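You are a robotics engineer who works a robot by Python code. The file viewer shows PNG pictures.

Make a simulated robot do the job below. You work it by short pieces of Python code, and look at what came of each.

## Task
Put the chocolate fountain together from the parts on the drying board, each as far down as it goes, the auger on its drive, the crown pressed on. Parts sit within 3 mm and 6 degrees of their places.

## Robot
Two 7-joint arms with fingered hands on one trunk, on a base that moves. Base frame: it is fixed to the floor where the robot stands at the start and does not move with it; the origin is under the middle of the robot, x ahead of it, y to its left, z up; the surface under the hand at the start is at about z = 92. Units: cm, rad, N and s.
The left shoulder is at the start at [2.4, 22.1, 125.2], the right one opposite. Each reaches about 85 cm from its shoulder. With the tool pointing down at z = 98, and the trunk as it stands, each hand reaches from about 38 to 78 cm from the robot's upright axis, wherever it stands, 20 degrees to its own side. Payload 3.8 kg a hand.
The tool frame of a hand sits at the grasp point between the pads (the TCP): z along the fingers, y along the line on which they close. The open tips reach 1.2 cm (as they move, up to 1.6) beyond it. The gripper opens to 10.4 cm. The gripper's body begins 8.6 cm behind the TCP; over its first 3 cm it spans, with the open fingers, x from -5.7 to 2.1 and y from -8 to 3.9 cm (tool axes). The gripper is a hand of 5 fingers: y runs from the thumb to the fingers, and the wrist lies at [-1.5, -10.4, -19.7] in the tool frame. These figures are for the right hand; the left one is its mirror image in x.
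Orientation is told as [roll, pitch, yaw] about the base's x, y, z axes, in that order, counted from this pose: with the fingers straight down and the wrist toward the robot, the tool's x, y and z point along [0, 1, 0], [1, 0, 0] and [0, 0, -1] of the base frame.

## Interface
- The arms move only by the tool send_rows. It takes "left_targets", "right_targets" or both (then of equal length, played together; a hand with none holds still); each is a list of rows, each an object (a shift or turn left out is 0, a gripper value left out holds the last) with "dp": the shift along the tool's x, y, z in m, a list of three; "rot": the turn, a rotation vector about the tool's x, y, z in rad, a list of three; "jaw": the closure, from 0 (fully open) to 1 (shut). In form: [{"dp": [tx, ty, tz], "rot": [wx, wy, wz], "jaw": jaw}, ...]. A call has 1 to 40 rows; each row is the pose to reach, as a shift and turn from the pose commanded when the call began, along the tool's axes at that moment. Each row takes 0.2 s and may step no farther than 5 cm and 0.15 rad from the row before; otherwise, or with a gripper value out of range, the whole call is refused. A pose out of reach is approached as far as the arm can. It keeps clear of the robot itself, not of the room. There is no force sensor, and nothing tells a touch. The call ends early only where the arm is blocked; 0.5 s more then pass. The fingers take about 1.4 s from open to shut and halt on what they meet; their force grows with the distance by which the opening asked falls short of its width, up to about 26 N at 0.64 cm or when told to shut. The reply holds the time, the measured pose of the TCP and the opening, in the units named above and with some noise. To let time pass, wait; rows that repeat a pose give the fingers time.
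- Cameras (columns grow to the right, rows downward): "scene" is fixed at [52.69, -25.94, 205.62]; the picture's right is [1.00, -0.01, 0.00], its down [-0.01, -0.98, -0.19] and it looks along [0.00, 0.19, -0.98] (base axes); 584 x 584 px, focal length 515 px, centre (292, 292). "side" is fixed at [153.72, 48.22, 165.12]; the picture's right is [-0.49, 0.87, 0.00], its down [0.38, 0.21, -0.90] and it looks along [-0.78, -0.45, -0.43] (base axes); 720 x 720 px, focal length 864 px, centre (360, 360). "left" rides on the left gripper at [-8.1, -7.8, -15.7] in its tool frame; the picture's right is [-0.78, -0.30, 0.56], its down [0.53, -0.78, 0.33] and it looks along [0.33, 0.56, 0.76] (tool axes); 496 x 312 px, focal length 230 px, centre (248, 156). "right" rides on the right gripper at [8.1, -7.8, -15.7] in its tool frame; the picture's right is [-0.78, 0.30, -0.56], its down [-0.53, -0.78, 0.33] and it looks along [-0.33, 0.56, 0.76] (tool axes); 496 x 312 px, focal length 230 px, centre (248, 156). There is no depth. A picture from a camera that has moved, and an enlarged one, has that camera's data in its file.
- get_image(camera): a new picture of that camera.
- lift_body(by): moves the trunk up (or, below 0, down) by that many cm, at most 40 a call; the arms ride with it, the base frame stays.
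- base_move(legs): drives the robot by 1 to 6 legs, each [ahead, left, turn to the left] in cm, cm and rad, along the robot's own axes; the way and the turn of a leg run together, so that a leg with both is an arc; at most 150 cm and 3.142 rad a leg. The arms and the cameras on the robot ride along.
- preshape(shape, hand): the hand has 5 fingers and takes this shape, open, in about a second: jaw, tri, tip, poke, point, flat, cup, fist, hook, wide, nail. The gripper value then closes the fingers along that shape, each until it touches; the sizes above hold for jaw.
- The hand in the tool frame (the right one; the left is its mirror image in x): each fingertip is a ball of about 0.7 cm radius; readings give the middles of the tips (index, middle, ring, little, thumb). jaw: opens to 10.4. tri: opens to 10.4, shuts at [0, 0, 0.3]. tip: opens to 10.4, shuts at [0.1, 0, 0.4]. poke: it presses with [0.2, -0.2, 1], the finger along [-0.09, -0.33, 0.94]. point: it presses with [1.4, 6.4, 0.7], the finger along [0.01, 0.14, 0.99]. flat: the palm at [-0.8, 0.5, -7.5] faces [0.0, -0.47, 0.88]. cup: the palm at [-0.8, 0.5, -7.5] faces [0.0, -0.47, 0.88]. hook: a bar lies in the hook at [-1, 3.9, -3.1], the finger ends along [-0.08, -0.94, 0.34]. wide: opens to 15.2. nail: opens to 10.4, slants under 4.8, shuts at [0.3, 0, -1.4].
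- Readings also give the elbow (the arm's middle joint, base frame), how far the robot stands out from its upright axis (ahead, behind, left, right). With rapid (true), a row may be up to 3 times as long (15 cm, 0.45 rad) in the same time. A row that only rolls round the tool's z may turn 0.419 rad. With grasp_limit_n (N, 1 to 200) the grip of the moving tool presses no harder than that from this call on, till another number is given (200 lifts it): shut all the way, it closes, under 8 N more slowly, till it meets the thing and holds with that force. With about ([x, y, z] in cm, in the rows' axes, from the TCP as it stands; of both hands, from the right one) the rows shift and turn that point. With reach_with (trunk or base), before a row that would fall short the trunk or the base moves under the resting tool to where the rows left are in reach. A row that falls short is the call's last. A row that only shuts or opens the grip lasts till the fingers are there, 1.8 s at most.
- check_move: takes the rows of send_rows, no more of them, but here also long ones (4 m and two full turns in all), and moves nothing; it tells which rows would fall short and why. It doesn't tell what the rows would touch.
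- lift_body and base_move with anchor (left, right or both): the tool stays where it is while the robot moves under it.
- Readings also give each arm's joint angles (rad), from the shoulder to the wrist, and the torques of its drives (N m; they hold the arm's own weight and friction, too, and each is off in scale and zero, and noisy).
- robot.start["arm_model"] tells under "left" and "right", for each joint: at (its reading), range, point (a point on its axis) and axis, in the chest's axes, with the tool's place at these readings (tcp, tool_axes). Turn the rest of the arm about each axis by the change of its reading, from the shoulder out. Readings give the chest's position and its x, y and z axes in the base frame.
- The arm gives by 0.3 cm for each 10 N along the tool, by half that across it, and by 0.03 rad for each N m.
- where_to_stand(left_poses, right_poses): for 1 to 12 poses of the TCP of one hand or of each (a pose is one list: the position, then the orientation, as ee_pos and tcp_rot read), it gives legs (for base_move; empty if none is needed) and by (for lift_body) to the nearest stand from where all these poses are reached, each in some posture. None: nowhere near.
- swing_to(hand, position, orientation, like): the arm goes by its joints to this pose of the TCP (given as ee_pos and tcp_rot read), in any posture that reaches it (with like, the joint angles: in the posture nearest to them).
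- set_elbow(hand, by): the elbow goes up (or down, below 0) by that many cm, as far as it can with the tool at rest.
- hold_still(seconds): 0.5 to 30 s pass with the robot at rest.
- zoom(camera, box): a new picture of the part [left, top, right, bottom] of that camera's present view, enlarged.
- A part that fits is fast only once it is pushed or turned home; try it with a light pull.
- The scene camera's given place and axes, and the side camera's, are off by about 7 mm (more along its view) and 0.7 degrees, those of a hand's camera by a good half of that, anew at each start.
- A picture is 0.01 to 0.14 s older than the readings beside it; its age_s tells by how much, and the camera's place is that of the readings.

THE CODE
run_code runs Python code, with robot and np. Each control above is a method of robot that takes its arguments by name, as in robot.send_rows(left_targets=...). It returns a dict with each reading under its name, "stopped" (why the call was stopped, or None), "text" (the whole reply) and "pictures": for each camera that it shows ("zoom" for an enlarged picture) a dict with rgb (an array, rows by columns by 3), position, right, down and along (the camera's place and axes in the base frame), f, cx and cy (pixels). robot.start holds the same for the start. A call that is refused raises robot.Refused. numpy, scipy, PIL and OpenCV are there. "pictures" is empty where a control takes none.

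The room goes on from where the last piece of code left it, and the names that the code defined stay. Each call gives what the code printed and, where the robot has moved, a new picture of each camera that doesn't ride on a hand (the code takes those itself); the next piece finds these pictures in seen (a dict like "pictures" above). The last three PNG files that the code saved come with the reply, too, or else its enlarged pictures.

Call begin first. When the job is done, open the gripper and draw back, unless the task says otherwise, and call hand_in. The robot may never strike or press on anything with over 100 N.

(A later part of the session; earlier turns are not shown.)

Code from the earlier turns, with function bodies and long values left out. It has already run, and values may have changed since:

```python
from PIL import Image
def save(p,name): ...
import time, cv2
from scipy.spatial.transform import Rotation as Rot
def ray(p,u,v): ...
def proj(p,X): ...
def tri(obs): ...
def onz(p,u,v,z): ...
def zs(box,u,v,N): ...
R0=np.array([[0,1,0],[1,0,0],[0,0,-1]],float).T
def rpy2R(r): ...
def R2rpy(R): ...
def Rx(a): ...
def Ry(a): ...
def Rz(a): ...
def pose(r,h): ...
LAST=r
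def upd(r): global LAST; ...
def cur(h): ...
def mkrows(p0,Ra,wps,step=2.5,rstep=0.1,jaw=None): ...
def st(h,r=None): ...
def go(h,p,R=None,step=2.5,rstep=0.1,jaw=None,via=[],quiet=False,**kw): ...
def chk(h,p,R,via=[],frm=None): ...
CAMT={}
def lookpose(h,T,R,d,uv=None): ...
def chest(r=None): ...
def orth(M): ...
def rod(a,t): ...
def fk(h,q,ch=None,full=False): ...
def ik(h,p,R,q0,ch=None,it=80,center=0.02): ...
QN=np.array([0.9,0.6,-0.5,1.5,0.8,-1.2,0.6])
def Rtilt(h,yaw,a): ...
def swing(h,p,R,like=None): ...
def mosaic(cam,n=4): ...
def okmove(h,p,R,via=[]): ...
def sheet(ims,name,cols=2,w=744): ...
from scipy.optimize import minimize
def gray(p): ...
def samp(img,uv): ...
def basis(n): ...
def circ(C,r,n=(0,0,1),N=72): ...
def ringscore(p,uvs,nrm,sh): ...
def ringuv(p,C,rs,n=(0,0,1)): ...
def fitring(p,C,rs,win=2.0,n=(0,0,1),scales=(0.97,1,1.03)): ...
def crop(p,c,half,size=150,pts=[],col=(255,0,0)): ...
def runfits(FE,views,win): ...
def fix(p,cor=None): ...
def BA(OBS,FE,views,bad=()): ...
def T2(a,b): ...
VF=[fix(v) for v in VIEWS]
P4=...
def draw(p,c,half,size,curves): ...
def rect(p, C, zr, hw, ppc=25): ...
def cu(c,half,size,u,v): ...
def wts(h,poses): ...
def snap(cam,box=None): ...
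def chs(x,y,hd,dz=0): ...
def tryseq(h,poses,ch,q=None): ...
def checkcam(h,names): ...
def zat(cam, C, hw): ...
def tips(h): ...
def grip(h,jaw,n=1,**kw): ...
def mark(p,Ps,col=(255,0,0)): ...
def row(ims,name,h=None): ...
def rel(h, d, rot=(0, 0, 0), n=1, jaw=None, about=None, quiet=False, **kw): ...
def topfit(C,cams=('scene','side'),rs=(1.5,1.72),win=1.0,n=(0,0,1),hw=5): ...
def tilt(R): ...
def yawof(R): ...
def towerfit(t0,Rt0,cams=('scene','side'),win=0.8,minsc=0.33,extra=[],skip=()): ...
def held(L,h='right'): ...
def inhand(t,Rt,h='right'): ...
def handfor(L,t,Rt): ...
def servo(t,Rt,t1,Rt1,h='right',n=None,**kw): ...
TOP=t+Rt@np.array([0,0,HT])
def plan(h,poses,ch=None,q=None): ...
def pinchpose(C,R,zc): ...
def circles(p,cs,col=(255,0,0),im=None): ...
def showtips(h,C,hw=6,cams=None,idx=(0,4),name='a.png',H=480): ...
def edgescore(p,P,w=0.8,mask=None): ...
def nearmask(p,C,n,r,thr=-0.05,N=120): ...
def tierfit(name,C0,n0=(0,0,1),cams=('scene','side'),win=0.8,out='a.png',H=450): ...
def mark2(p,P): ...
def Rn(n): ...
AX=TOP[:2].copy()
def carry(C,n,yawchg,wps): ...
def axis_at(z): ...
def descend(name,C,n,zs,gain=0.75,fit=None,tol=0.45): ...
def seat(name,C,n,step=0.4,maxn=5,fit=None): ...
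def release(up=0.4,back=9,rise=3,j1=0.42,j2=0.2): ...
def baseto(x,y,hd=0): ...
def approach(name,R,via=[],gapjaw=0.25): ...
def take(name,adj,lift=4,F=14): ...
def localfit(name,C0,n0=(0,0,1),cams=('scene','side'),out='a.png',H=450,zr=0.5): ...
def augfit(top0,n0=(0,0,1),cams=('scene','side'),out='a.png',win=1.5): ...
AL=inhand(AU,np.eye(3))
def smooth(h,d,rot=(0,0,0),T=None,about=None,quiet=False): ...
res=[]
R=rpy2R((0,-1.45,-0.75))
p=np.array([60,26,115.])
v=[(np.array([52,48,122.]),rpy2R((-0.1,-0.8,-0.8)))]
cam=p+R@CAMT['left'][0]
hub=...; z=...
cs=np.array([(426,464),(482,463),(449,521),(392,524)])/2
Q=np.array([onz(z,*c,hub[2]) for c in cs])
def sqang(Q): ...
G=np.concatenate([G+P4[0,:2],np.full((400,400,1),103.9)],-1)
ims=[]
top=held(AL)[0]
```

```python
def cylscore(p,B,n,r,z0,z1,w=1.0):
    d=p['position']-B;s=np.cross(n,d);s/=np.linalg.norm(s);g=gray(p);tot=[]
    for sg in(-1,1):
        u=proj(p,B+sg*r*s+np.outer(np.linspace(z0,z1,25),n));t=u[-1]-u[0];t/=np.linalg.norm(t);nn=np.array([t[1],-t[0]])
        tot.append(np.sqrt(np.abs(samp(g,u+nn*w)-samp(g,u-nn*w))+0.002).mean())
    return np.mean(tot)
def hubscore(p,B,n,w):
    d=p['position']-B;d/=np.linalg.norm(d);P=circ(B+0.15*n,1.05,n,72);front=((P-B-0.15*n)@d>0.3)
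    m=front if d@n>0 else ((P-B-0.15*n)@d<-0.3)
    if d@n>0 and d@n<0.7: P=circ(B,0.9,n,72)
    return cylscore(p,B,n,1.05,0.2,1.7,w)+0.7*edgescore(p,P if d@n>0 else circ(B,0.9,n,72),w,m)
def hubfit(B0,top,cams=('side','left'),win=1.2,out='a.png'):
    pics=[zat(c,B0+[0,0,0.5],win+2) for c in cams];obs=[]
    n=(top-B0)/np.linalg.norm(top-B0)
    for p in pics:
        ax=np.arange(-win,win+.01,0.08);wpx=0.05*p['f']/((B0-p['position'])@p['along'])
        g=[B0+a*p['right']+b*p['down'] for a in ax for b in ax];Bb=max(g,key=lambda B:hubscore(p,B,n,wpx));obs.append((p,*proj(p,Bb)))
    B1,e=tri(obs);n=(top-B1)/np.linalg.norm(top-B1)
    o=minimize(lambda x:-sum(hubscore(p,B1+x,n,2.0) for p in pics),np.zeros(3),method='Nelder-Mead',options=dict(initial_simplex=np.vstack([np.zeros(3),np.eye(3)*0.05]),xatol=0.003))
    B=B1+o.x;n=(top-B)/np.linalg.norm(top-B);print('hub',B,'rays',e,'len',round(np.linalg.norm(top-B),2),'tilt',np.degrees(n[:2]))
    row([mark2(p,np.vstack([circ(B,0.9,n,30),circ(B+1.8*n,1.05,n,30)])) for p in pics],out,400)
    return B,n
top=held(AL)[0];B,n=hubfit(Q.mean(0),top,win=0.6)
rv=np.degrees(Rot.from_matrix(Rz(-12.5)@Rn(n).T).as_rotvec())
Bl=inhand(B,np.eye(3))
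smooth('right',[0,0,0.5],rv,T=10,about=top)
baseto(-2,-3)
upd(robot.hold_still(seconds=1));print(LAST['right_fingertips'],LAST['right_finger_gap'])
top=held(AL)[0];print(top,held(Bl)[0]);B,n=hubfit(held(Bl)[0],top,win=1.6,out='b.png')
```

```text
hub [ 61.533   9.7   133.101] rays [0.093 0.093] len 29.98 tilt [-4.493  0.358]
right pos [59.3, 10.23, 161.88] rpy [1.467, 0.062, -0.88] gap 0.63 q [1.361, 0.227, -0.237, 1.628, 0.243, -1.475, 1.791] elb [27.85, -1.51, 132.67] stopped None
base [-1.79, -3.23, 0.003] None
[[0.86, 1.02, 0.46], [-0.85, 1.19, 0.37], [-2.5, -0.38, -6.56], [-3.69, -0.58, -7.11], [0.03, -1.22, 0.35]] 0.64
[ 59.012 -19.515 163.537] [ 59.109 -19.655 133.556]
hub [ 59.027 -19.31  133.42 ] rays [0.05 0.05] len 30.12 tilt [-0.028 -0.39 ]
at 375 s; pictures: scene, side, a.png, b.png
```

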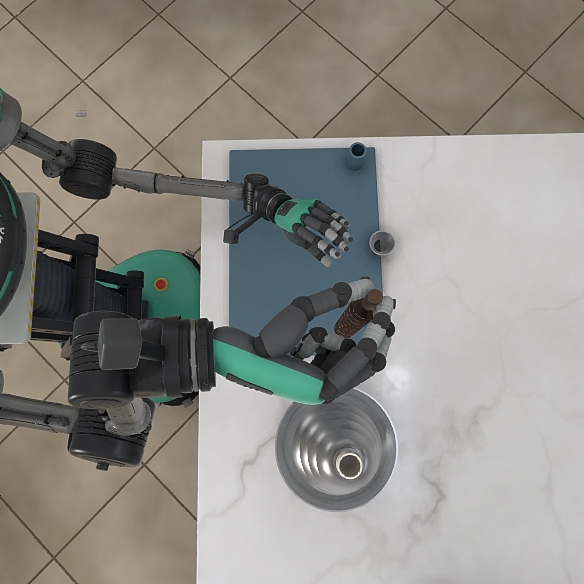

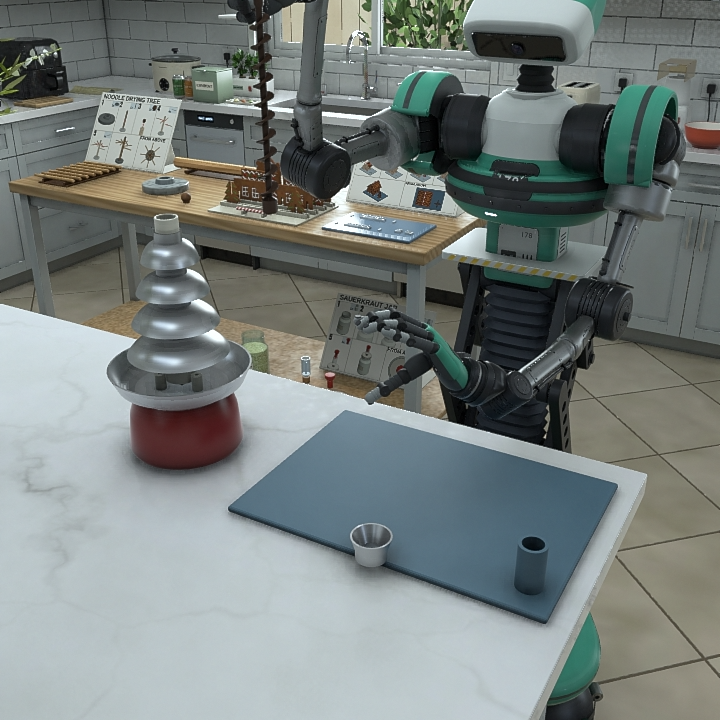

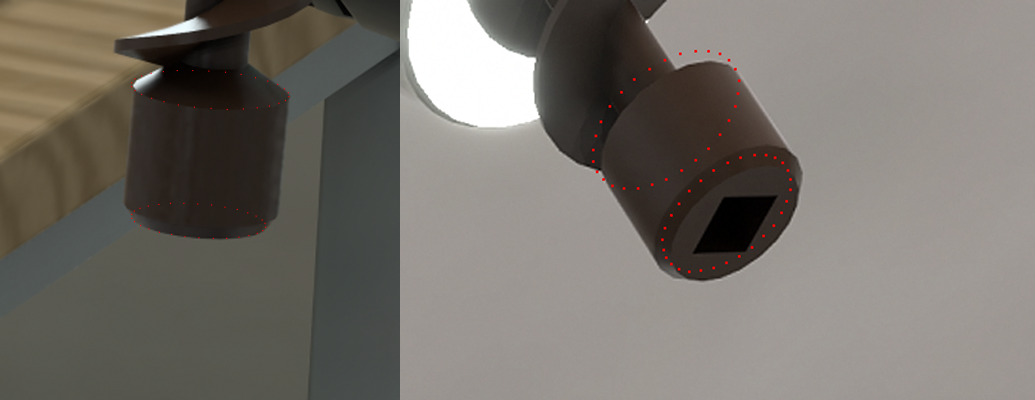

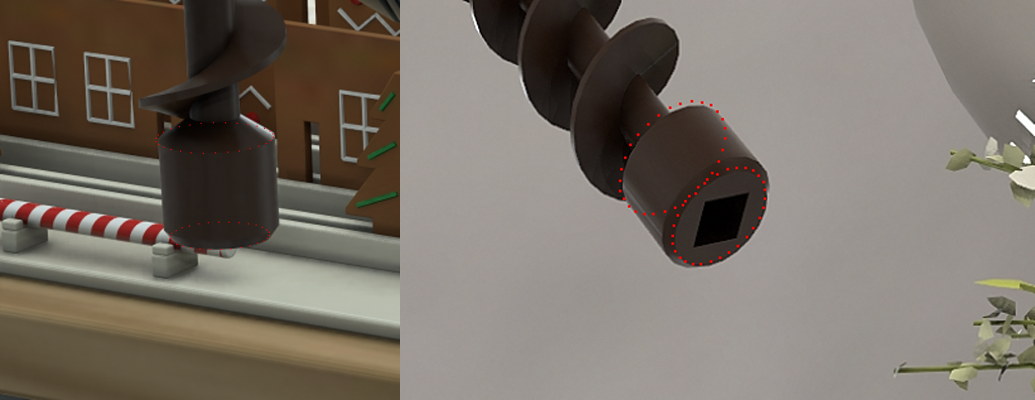

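```python
def socket(B):
    z=zat('left',B,1.6);g=cv2.GaussianBlur(np.asarray(z['rgb']).astype(np.float32).mean(2),(0,0),1.0)
    G=np.stack(np.meshgrid(np.linspace(-1,1,201),np.linspace(-1,1,201)),-1);G=np.concatenate([G+B[:2],np.full((201,201,1),B[2])],-1)
    im=samp(g,proj(z,G));c=np.median(im[90:111,90:111]);yy,xx=np.mgrid[-100:101,-100:101];rr=np.hypot(xx,yy);o=np.median(im[(rr>62)&(rr<75)])
    m=((im<(c+o)/2)&(rr<80)).astype(np.uint8);k,lab=cv2.connectedComponents(m);m=lab==lab[100,100]
    x,y=xx[m],yy[m];w=(x-x.mean())+1j*(y-y.mean());a=np.degrees(np.angle(-(w**4).sum())/4)
    print('socket angle',round(a,1),'side',round(np.sqrt(m.sum())/100,2),'centre',B[:2]+[x.mean()/100,y.mean()/100]);return a
socket(B)
Bl=inhand(B,np.eye(3))
smooth('right',np.r_[AX,132.6]-B,T=22);upd(robot.hold_still(seconds=1));print(LAST['right_fingertips'],LAST['right_finger_gap'])
top=held(AL)[0];print(top,held(Bl)[0]);B,n=hubfit(held(Bl)[0],top,win=1.0);a=socket(B)
row([mark2(zat(c,np.r_[AX,132],4),circ(TOP,1.72,N=40)) for c in('side','left','scene')],'b.png',440)
```

```text
socket angle -6.7 side 0.88 centre [ 59.081 -19.362]
right pos [60.33, -37.5, 161.2] rpy [1.466, 0.059, -0.877] gap 0.64 q [1.33, 0.459, 0.03, 1.464, 0.518, -1.37, 1.466] elb [25.14, -38.49, 132.42] stopped None
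[[0.86, 1.02, 0.46], [-0.85, 1.19, 0.37], [-2.5, -0.38, -6.56], [-3.69, -0.58, -7.11], [0.03, -1.22, 0.35]] 0.64
[ 60.273 -37.519 162.827] [ 60.272 -37.248 132.711]
hub [ 60.49  -37.343 132.141] rays [0.426 0.426] len 30.69 tilt [-0.405 -0.329]
socket angle -0.1 side 1.67 centre [ 60.56  -37.377]
at 381 s; pictures: scene, side, a.png, b.png
```

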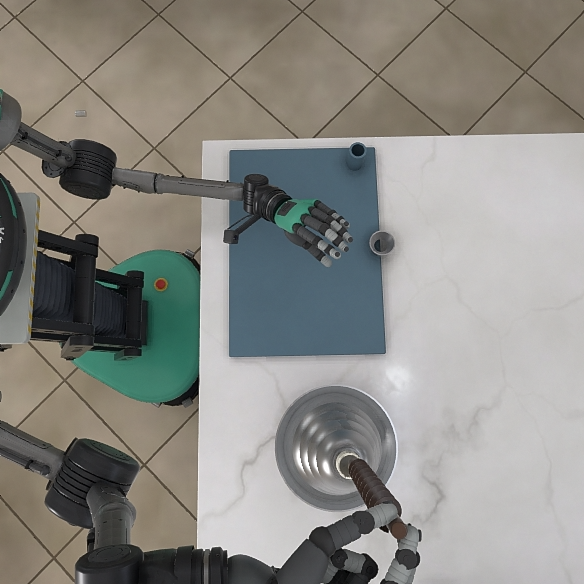

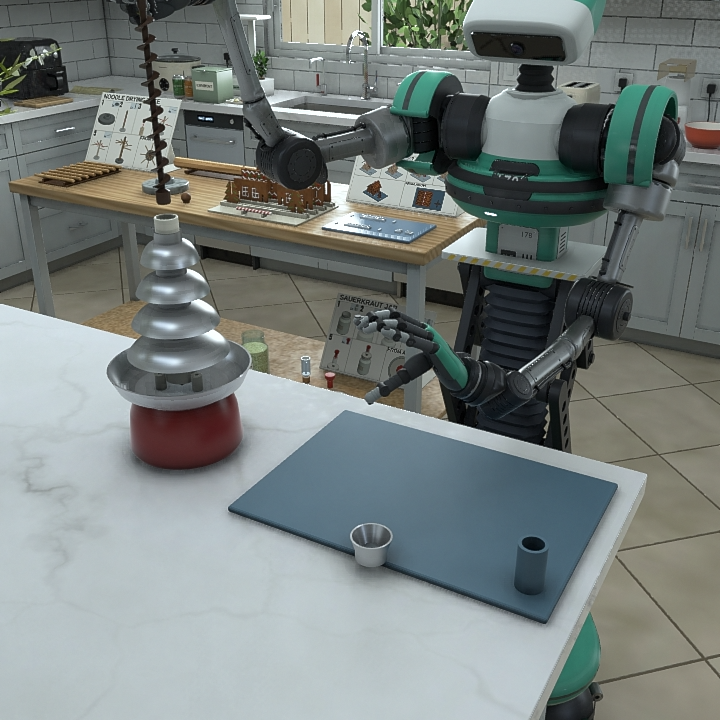

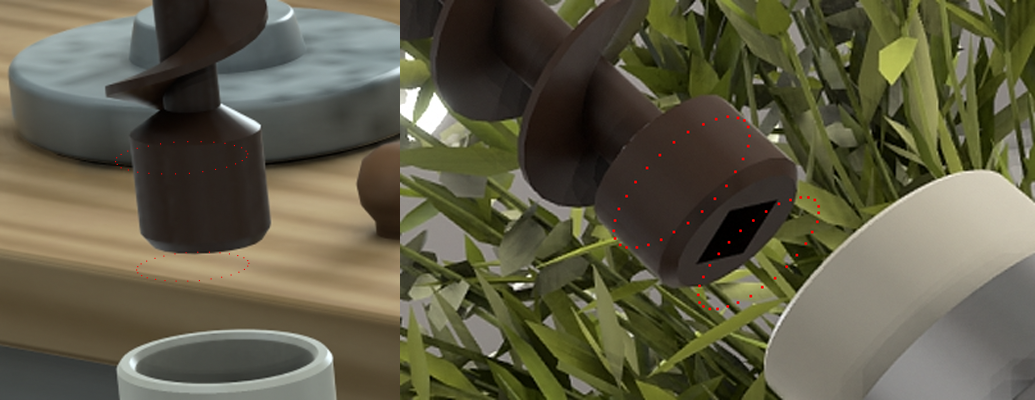

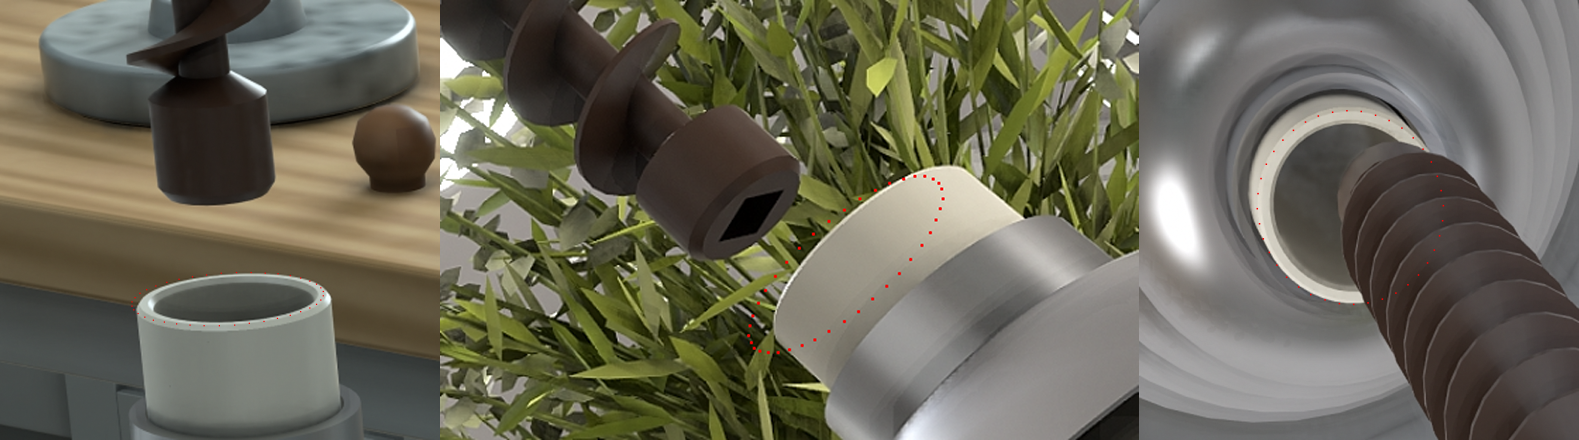

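```python
zs_,zl_,zc_=[zat(c,np.r_[AX,132],4) for c in('side','left','scene')]
B,e=tri([(zs_,216*720/440,194*720/440),(zc_,257*584/440,200*584/440)]);print(B,e)
def showhub(B,name='a.png',hw=3.2):
    ims=[]
    for c in('side','scene','left'):
        p=zat(c,np.r_[AX,131.5],hw);im=mark2(p,np.vstack([circ(np.r_[AX,B[2]+0.15],1.05,N=40),circ(TOP,1.72,N=40)]))
        ims.append((255*(im/255.)**0.7).astype(np.uint8))
    row(ims,name,460)
top=held(AL)[0];n=(top-B)/np.linalg.norm(top-B);print('tilt',np.degrees(n[:2]))
# turn about the top so that the hub swings onto the axis, and shift the top onto the axis too
rv=np.degrees(Rot.from_matrix(Rz(1.5)@Rn(n).T).as_rotvec())
smooth('right',np.r_[AX-top[:2],-1.2],rv,T=8,about=top);upd(robot.hold_still(seconds=0.8))
B=np.r_[AX,B[2]-1.2];showhub(B)
```

```text
[ 60.691 -36.888 132.686] [0.032 0.032]
tilt [-0.794 -1.2  ]
right pos [60.05, -37.44, 160.03] rpy [1.444, 0.049, -0.856] gap 0.52 q [1.299, 0.469, 0.042, 1.487, 0.546, -1.379, 1.435] elb [25.41, -38.99, 131.56] stopped None
at 383 s; pictures: scene, side, a.png
```

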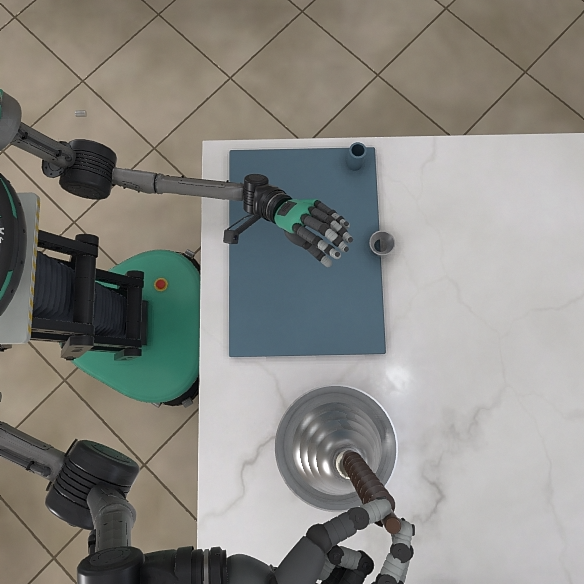

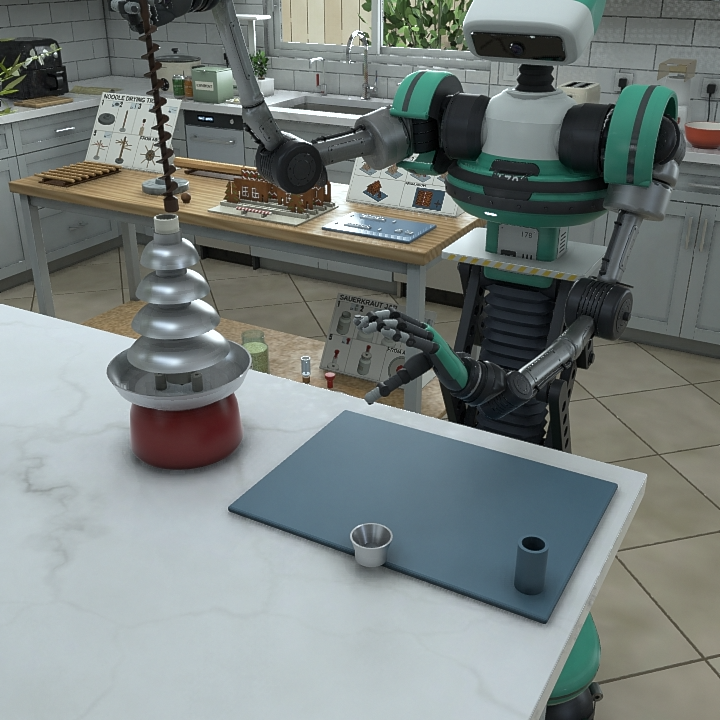

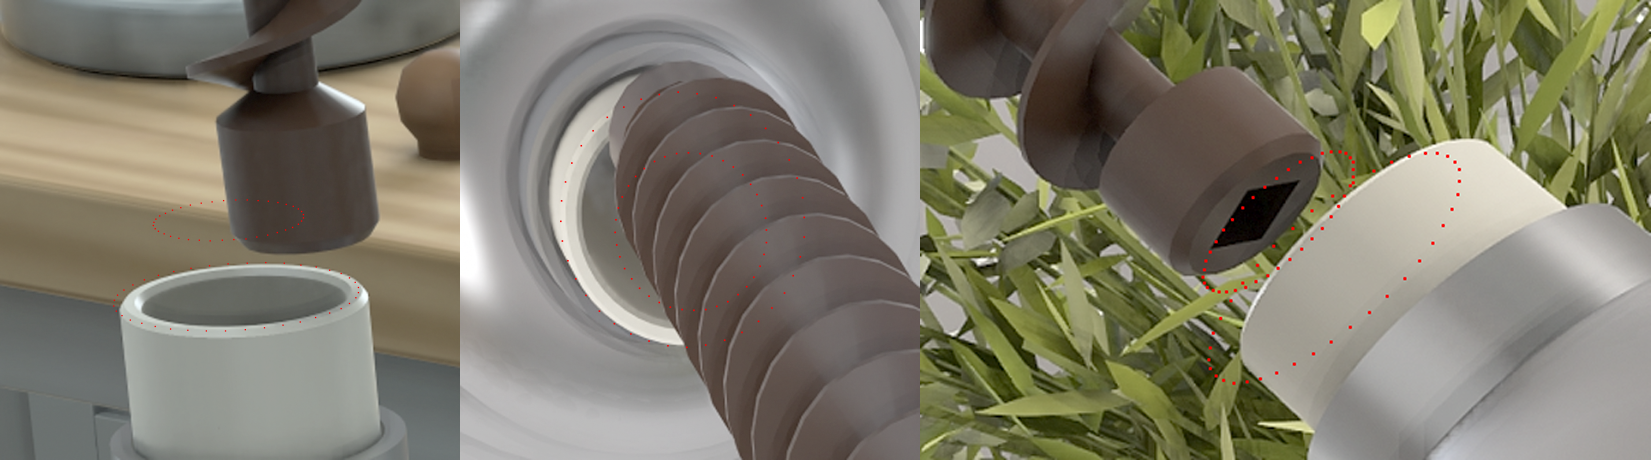

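```python
ims=[]
for i in range(4):
    p=zat('side',np.r_[AX,131.5],3.2);ims.append(mark2(p,circ(np.r_[AX,B[2]+0.15],1.05,N=40)));print(LAST['t'],LAST['right_fingertips'],LAST['right_finger_gap'],LAST['right_tcp_rot'])
    if i<3: upd(robot.hold_still(seconds=0.6))
row(ims,'a.png',300)
top=held(AL)[0]
row([zat('right',top-[0,0,1.5],4)['rgb'],zat('scene',top-[0,0,1.5],4)['rgb']],'b.png',400)
showhub(B,'c.png')
```

```text
383.1 [[0.86, 1.02, 0.46], [-0.92, 1.09, 0.43], [-2.5, -0.38, -6.56], [-3.69, -0.58, -7.11], [0.03, -1.22, 0.35]] 0.52 [1.444, 0.049, -0.856]
383.7 [[0.89, 1.05, 0.38], [-0.92, 1.09, 0.43], [-2.5, -0.38, -6.56], [-3.69, -0.58, -7.11], [0.03, -1.22, 0.35]] 0.73 [1.444, 0.049, -0.856]
384.3 [[0.89, 1.05, 0.38], [-0.92, 1.09, 0.43], [-2.5, -0.38, -6.56], [-3.69, -0.58, -7.11], [0.03, -1.22, 0.35]] 0.74 [1.444, 0.049, -0.856]
384.9 [[0.89, 1.05, 0.38], [-0.92, 1.09, 0.43], [-2.5, -0.38, -6.56], [-3.69, -0.58, -7.11], [0.03, -1.22, 0.35]] 0.74 [1.444, 0.049, -0.856]
at 385 s; pictures: scene, side, a.png, b.png, c.png
```

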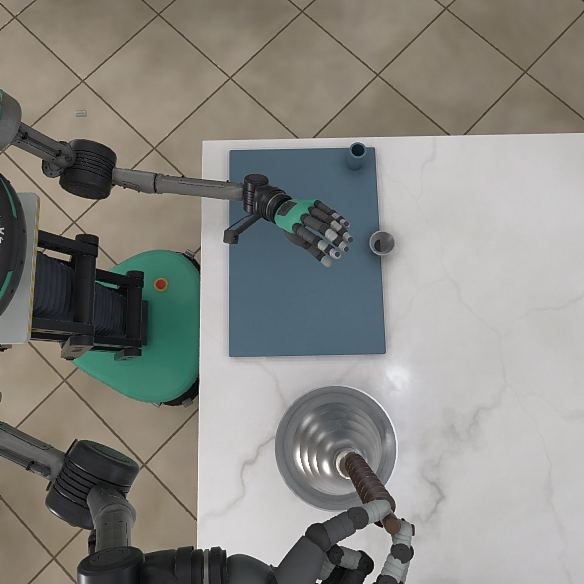

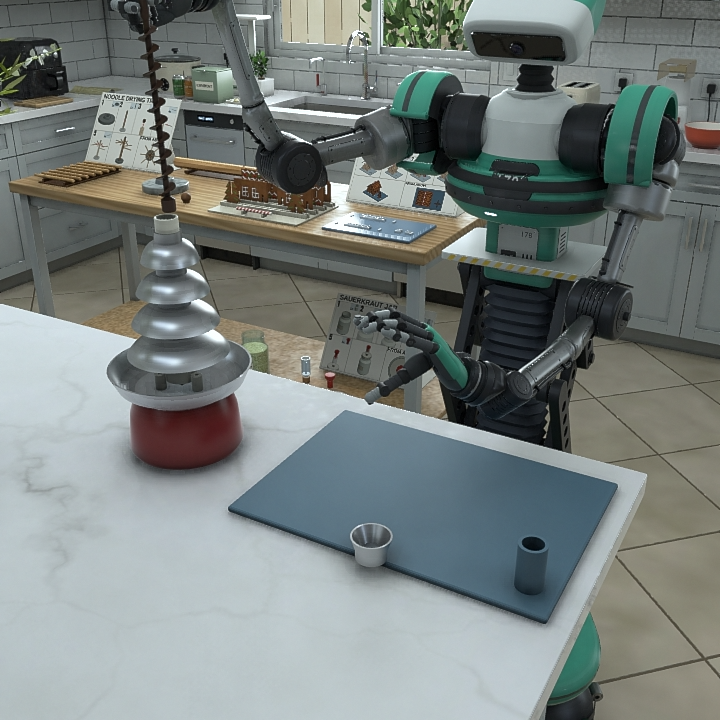

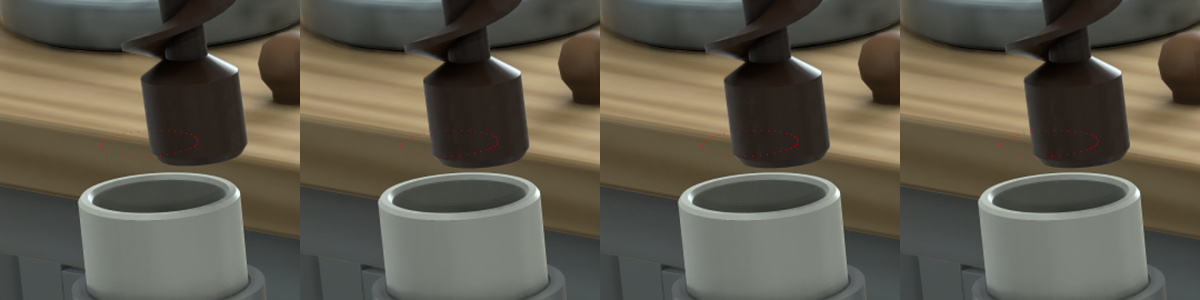

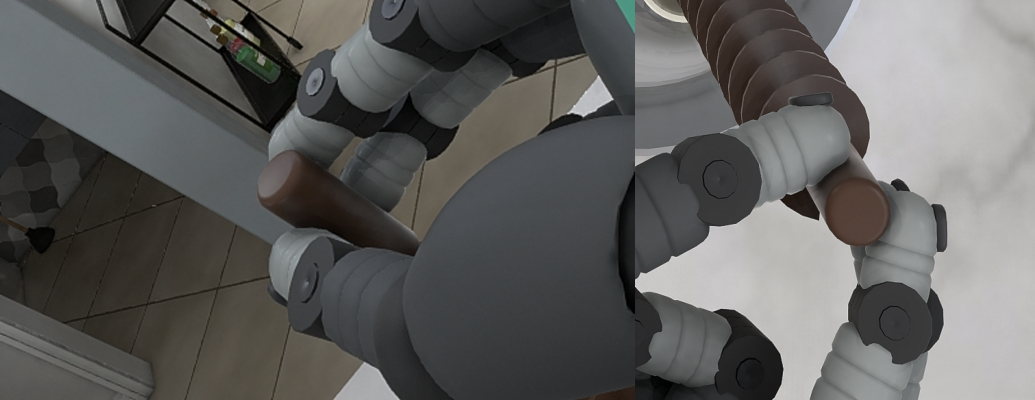

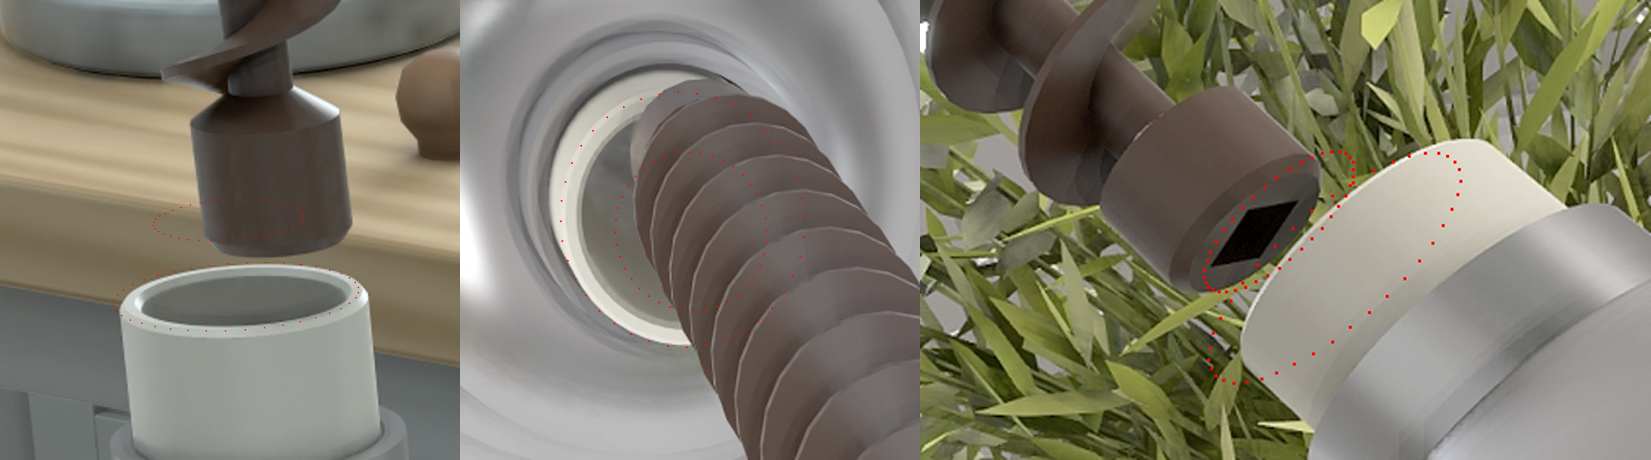

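```python
smooth('right',[-0.2,-1.05,0],T=5);upd(robot.hold_still(seconds=0.6));print(LAST['right_finger_gap']);showhub(B)
```

```text
right pos [59.88, -38.42, 159.75] rpy [1.443, 0.05, -0.858] gap 0.74 q [1.297, 0.482, 0.058, 1.48, 0.562, -1.379, 1.417] elb [25.05, -38.94, 131.4] stopped None
0.74
at 387 s; pictures: scene, side, a.png
```

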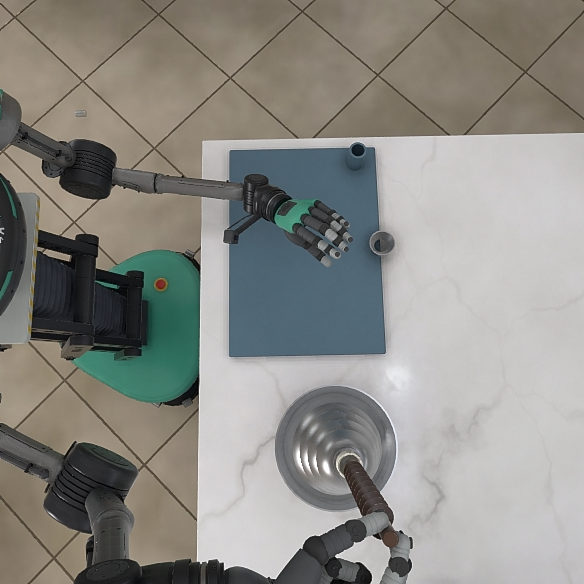

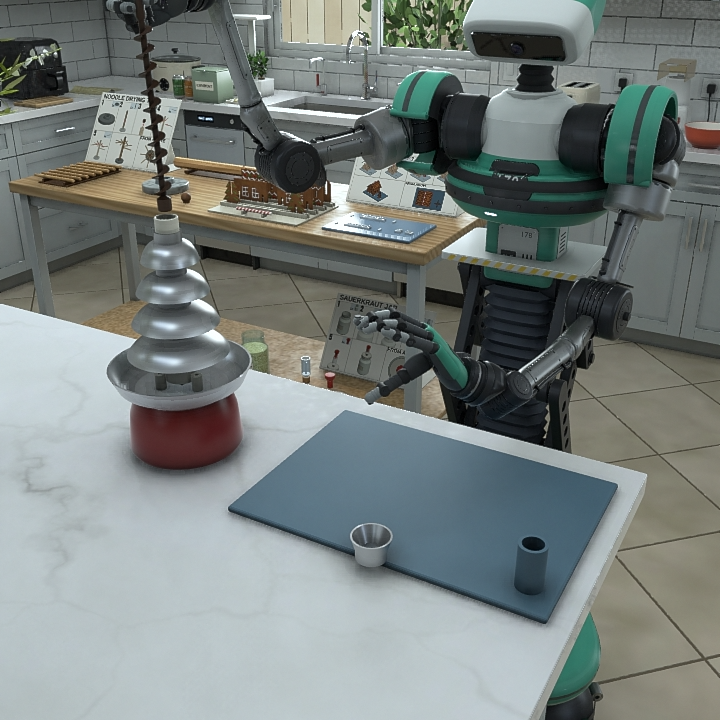

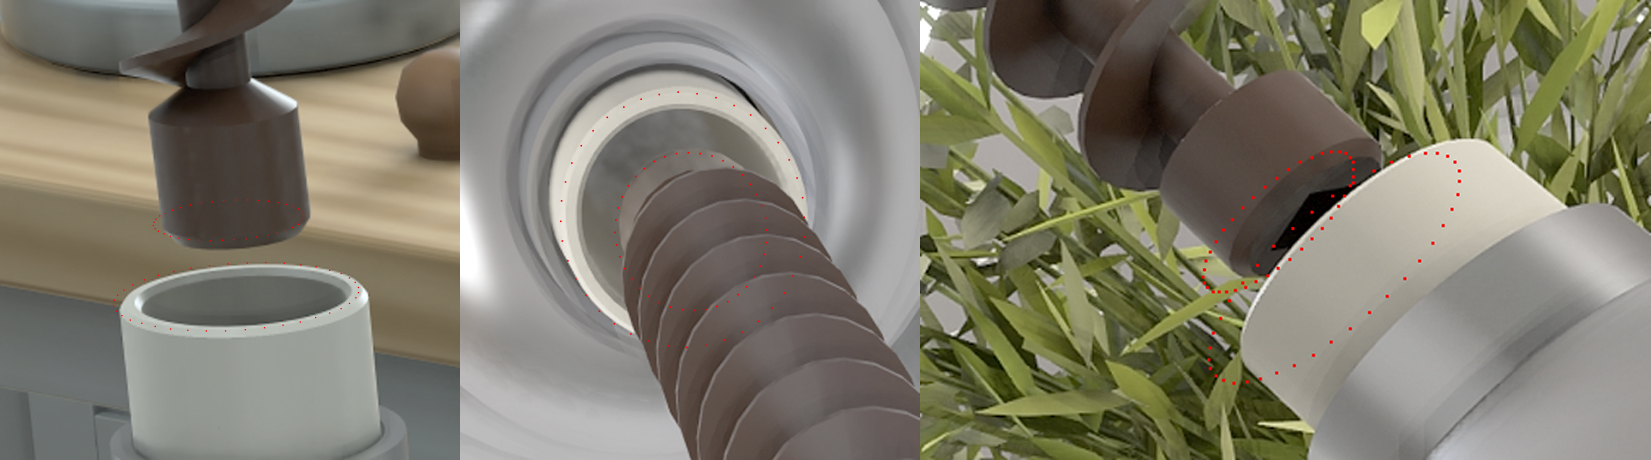

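```python
smooth('right',[0,0,-2.3],T=6)
top=held(AL)[0];B=np.r_[AX,top[2]-30.1];n=(top-B)/np.linalg.norm(top-B);print(top,np.degrees(n[:2]))
smooth('right',[0,0,0],np.degrees(Rot.from_matrix(Rn(n).T).as_rotvec()),T=5,about=B);upd(robot.hold_still(seconds=0.5))
top=held(AL)[0];print(top,LAST['right_finger_gap']);showhub(np.r_[AX,131])
```

```text
right pos [60.0, -38.55, 157.52] rpy [1.445, 0.048, -0.855] gap 0.21 q [1.218, 0.482, 0.084, 1.534, 0.567, -1.361, 1.417] elb [24.79, -39.17, 129.37] stopped None
[ 59.958 -38.561 159.158] [-0.283 -2.307]
right pos [60.0, -37.43, 157.59] rpy [1.413, 0.027, -0.853] gap 0.01 q [1.225, 0.478, 0.058, 1.545, 0.555, -1.372, 1.408] elb [24.85, -39.37, 129.68] stopped None
[ 59.984 -37.38  159.218] 0.01
at 391 s; pictures: scene, side, a.png
```

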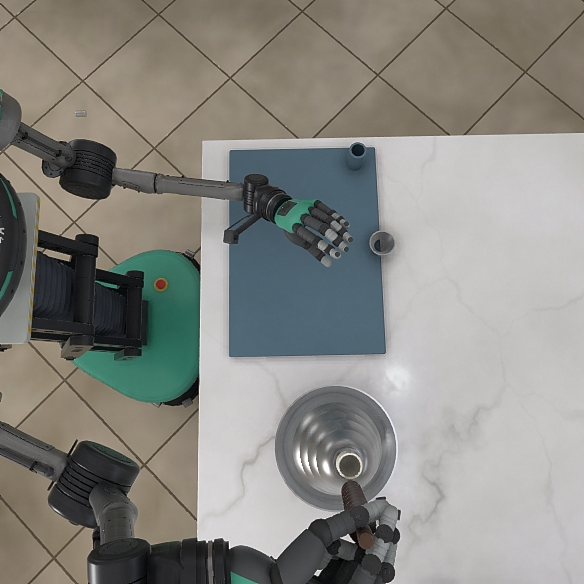

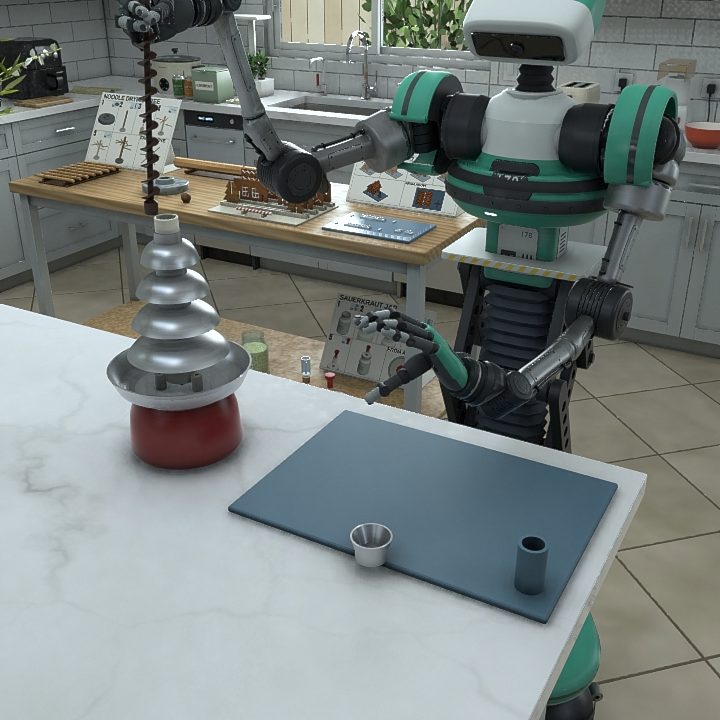

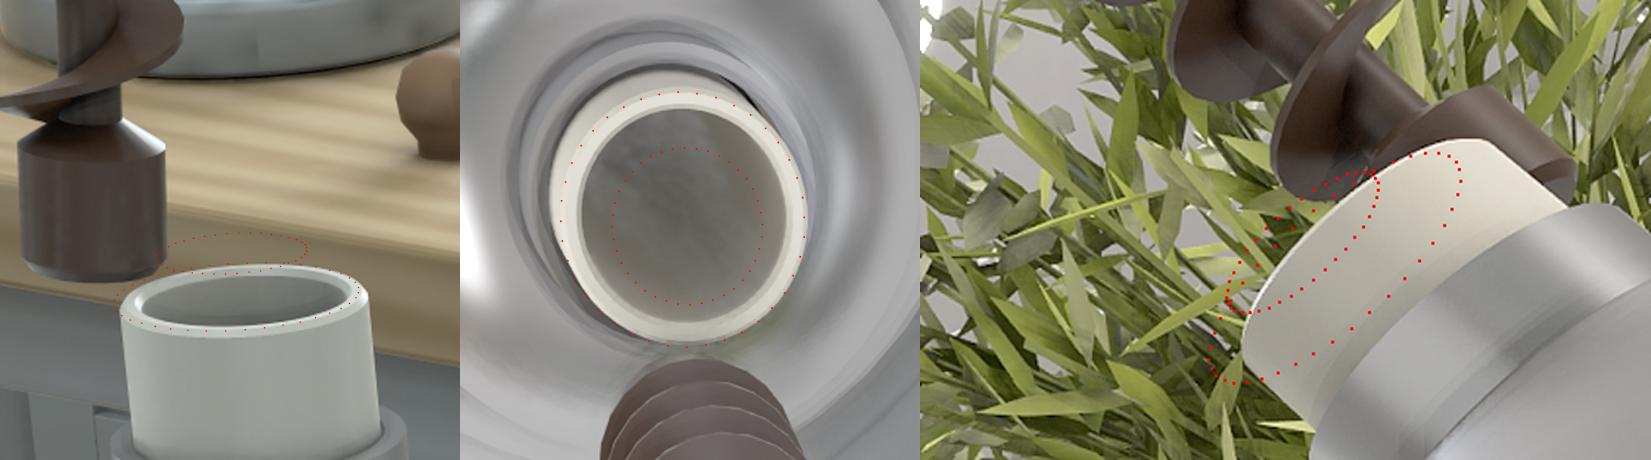

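```python
print(LAST['right_fingertips'])
top=held(AL)[0]
row([zat('right',top-[1,1,1.5],5)['rgb'],zat('scene',top-[1,1,1.5],5)['rgb'],zat('side',top-[1,1,2.5],5)['rgb']],'a.png',480)
def bright(p,g=0.7): return (255*(np.asarray(p['rgb'])/255.)**g).astype(np.uint8)
row([bright(zat('side',np.r_[AX-[0,2],130],6)),bright(zat('scene',np.r_[AX-[0,2],130],6)),bright(zat('left',top-[0,0,3],7))],'b.png',480)
```

```text
[[0.89, 0.12, 0.42], [-0.89, 0.32, 0.29], [-2.5, -0.45, -6.61], [-3.69, -0.52, -7.0], [-0.1, -0.48, 0.25]]
at 391 s; pictures: a.png, b.png
```

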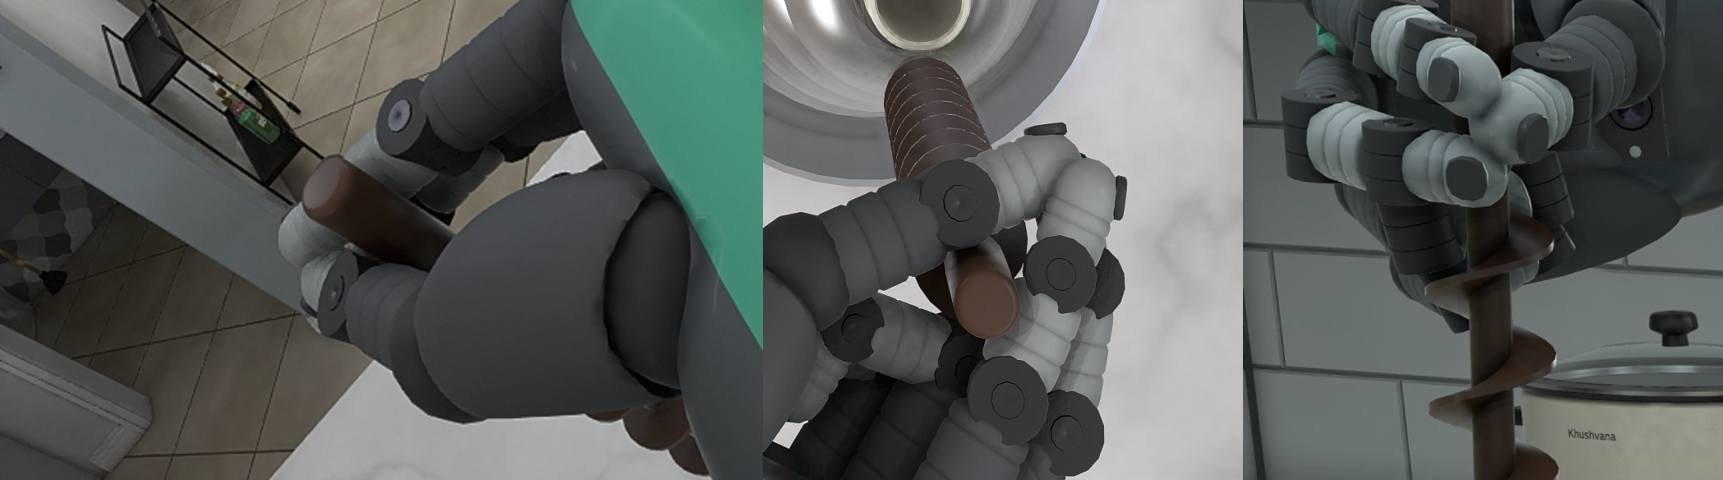

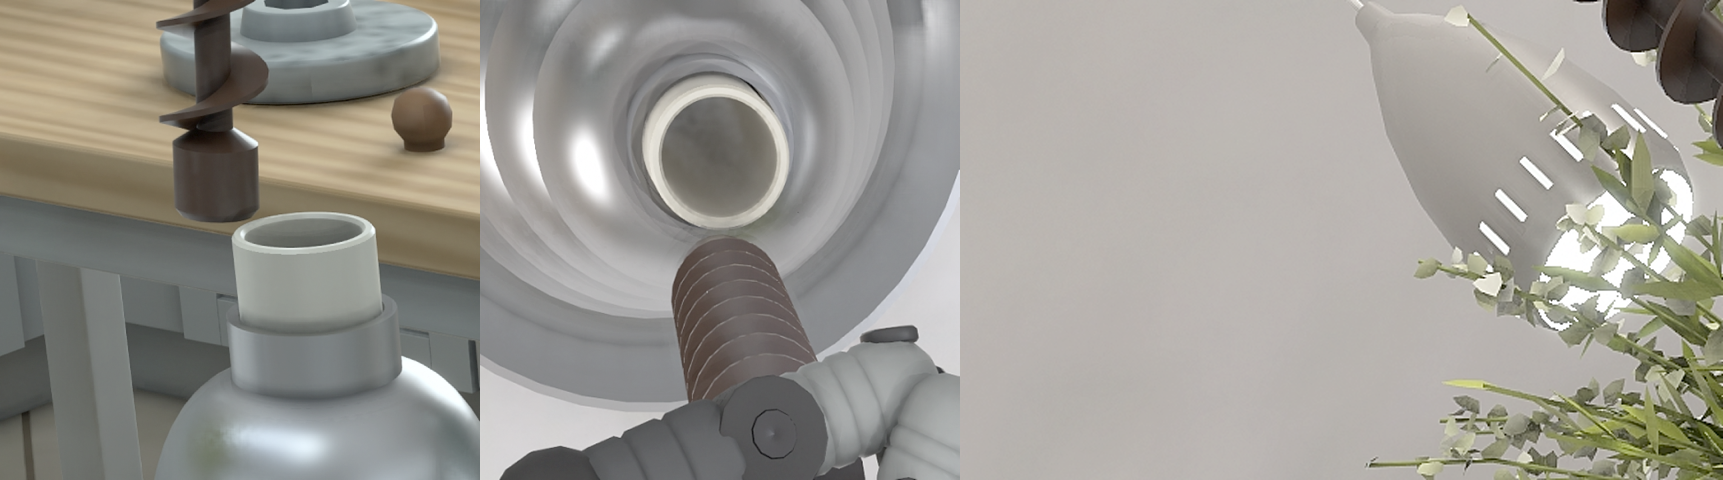

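```python
ps=zat('side',np.r_[AX-[0,2],130],6);pc=zat('scene',np.r_[AX-[0,2],130],6)
pt=zat('scene',top-[1,1,1.5],5);pr=zat('right',top-[1,1,1.5],5)
TP,e=tri([(pt,(985-763)*584/480,305*584/480),(pr,329*312/480,187*312/480)]);print('top',TP,e,'in tool',inhand(TP,np.eye(3))[0],'was',AL[0])
# flight about 5 cm above the hub in the scene picture, hub from the side
for dz in (130,130.5):
    print(onz(ps,217*1.5,211*1.5,dz))
o,d=ray(ps,217*1.5,211*1.5)
for s in np.arange(128,136,0.5):
    Bc=o+d*s;n=(TP-Bc)/np.linalg.norm(TP-Bc);u=proj(pc,Bc+n*3.6)*480/584;print(s,Bc,round(np.linalg.norm(TP-Bc),2),u+[480,0])
row([bright(zat('side',top-[1,1,4.5],4.5),0.5),bright(zat('right',top-[1,1,10],12),0.6)],'a.png',640)
save(snap('left'),'b.png')
```

```text
top [ 58.268 -38.794 159.971] [0.049 0.049] in tool [ 2.01  -0.183 -2.557] was [ 1.618 -0.098 -0.244]
[ 58.427 -41.606 130.   ]
[ 59.727 -40.372 130.5  ]
128.0 [ 63.572 -36.72  131.979] 28.57 [861.348 173.528]
128.5 [ 63.223 -37.052 131.844] 28.61 [848.013 185.919]
129.0 [ 62.874 -37.384 131.71 ] 28.67 [834.7  198.28]
129.5 [ 62.524 -37.715 131.576] 28.73 [821.408 210.612]
130.0 [ 62.175 -38.047 131.441] 28.81 [808.137 222.916]
130.5 [ 61.826 -38.379 131.307] 28.89 [794.885 235.194]
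131.0 [ 61.477 -38.71  131.173] 28.98 [781.651 247.447]
131.5 [ 61.127 -39.042 131.038] 29.07 [768.435 259.675]
132.0 [ 60.778 -39.374 130.904] 29.18 [755.235 271.881]
132.5 [ 60.429 -39.705 130.77 ] 29.3 [742.05  284.065]
133.0 [ 60.08  -40.037 130.636] 29.42 [728.88  296.229]
133.5 [ 59.73  -40.369 130.501] 29.55 [715.723 308.373]
134.0 [ 59.381 -40.7   130.367] 29.69 [702.58  320.498]
134.5 [ 59.032 -41.032 130.233] 29.83 [689.45  332.605]
135.0 [ 58.683 -41.364 130.098] 29.99 [676.331 344.696]
135.5 [ 58.333 -41.695 129.964] 30.15 [663.224 356.771]
at 391 s; pictures: a.png, b.png
```

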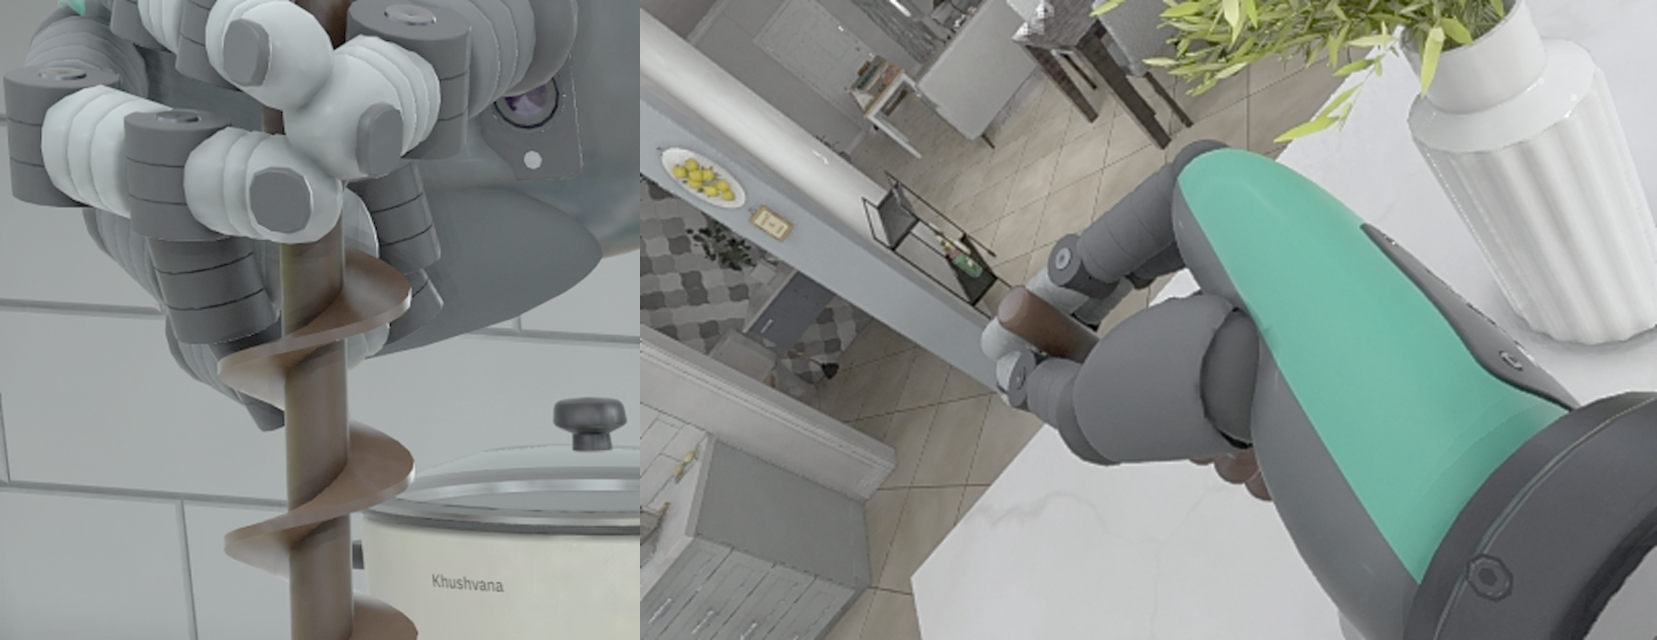

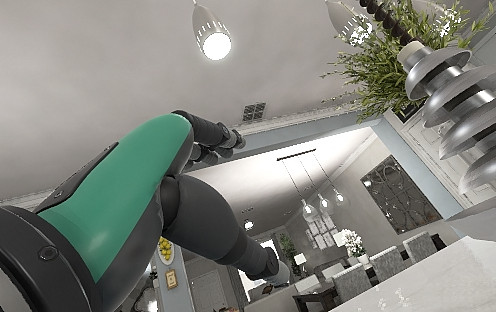

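```python
p1=zat('side',np.array([60.1,-39,130.6]),1.6);p2=zat('left',np.array([60.3,-39.3,130.8]),2.6);p3=zat('scene',np.array([60.1,-39.3,130.6]),2.5)
row([bright(p1,0.6),bright(p2,0.6),bright(p3,0.6)],'a.png',480)
print(robot.get_image(camera='side')['pictures']['side']['age_s'],LAST['t'])
```

```text
0.05 390.6
at 391 s; pictures: a.png
```

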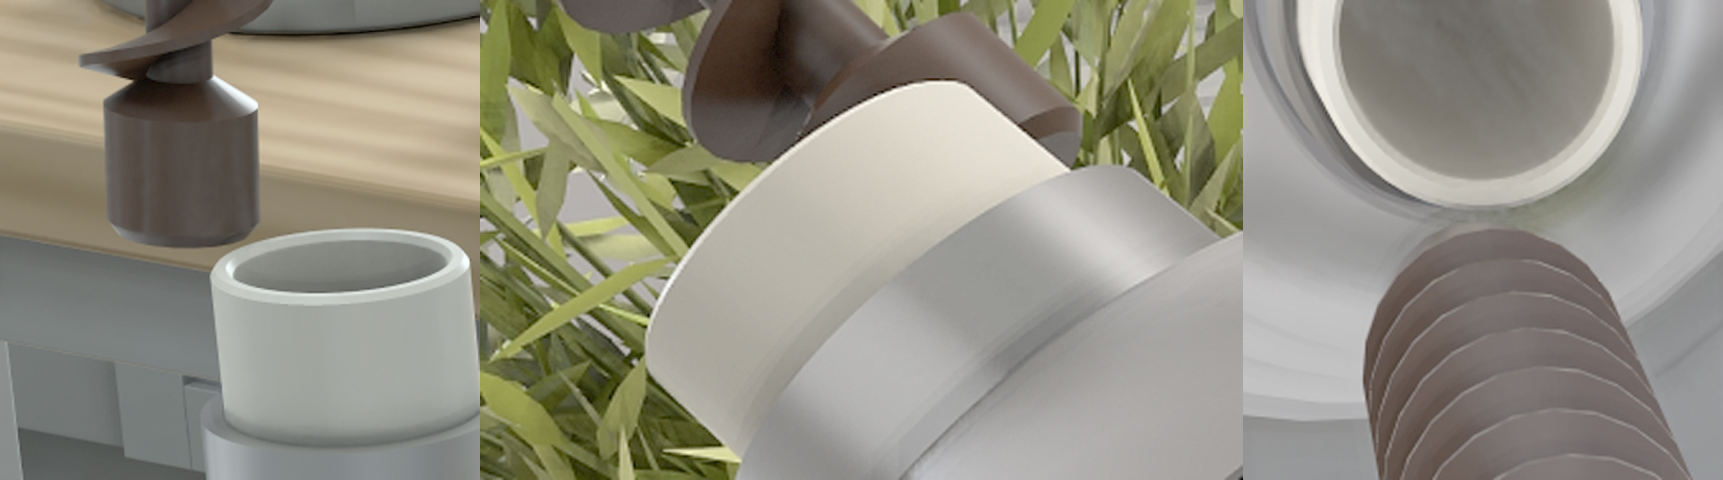

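```python
def path(h,pts,Ns):
    p,R=cur(h);rows=[];a=np.zeros(3)
    for b,N in zip(pts,Ns):
        b=np.array(b,float)
        for i in range(1,N+1):
            s=0.5-0.5*np.cos(np.pi*i/N);rows.append({'dp':(R.T@(a+(b-a)*s)/100).tolist(),'rot':[0,0,0]})
        a=b
    r=upd(robot.send_rows(**{h+'_targets':rows}));st(h);return r
path('right',[[0,0,1.2],[0.3,3.0,1.2]],[4,8])
print(LAST['right_fingertips'])
showhub(np.r_[AX,131.6])
top=held(AL)[0]
row([zat('right',top-[1,1,1.5],5)['rgb'],zat('scene',top-[1,1,1.5],5)['rgb'],zat('side',top-[1,1,3.5],5)['rgb']],'b.png',360)
```

```text
right pos [60.36, -34.36, 158.75] rpy [1.413, 0.027, -0.853] gap 0.01 q [1.267, 0.435, 0.005, 1.546, 0.503, -1.388, 1.461] elb [25.57, -37.48, 130.38] stopped None
[[0.89, 0.12, 0.42], [-0.89, 0.32, 0.29], [-2.46, -0.44, -6.6], [-3.69, -0.52, -7.0], [-0.1, -0.48, 0.25]]
at 393 s; pictures: scene, side, a.png, b.png
```

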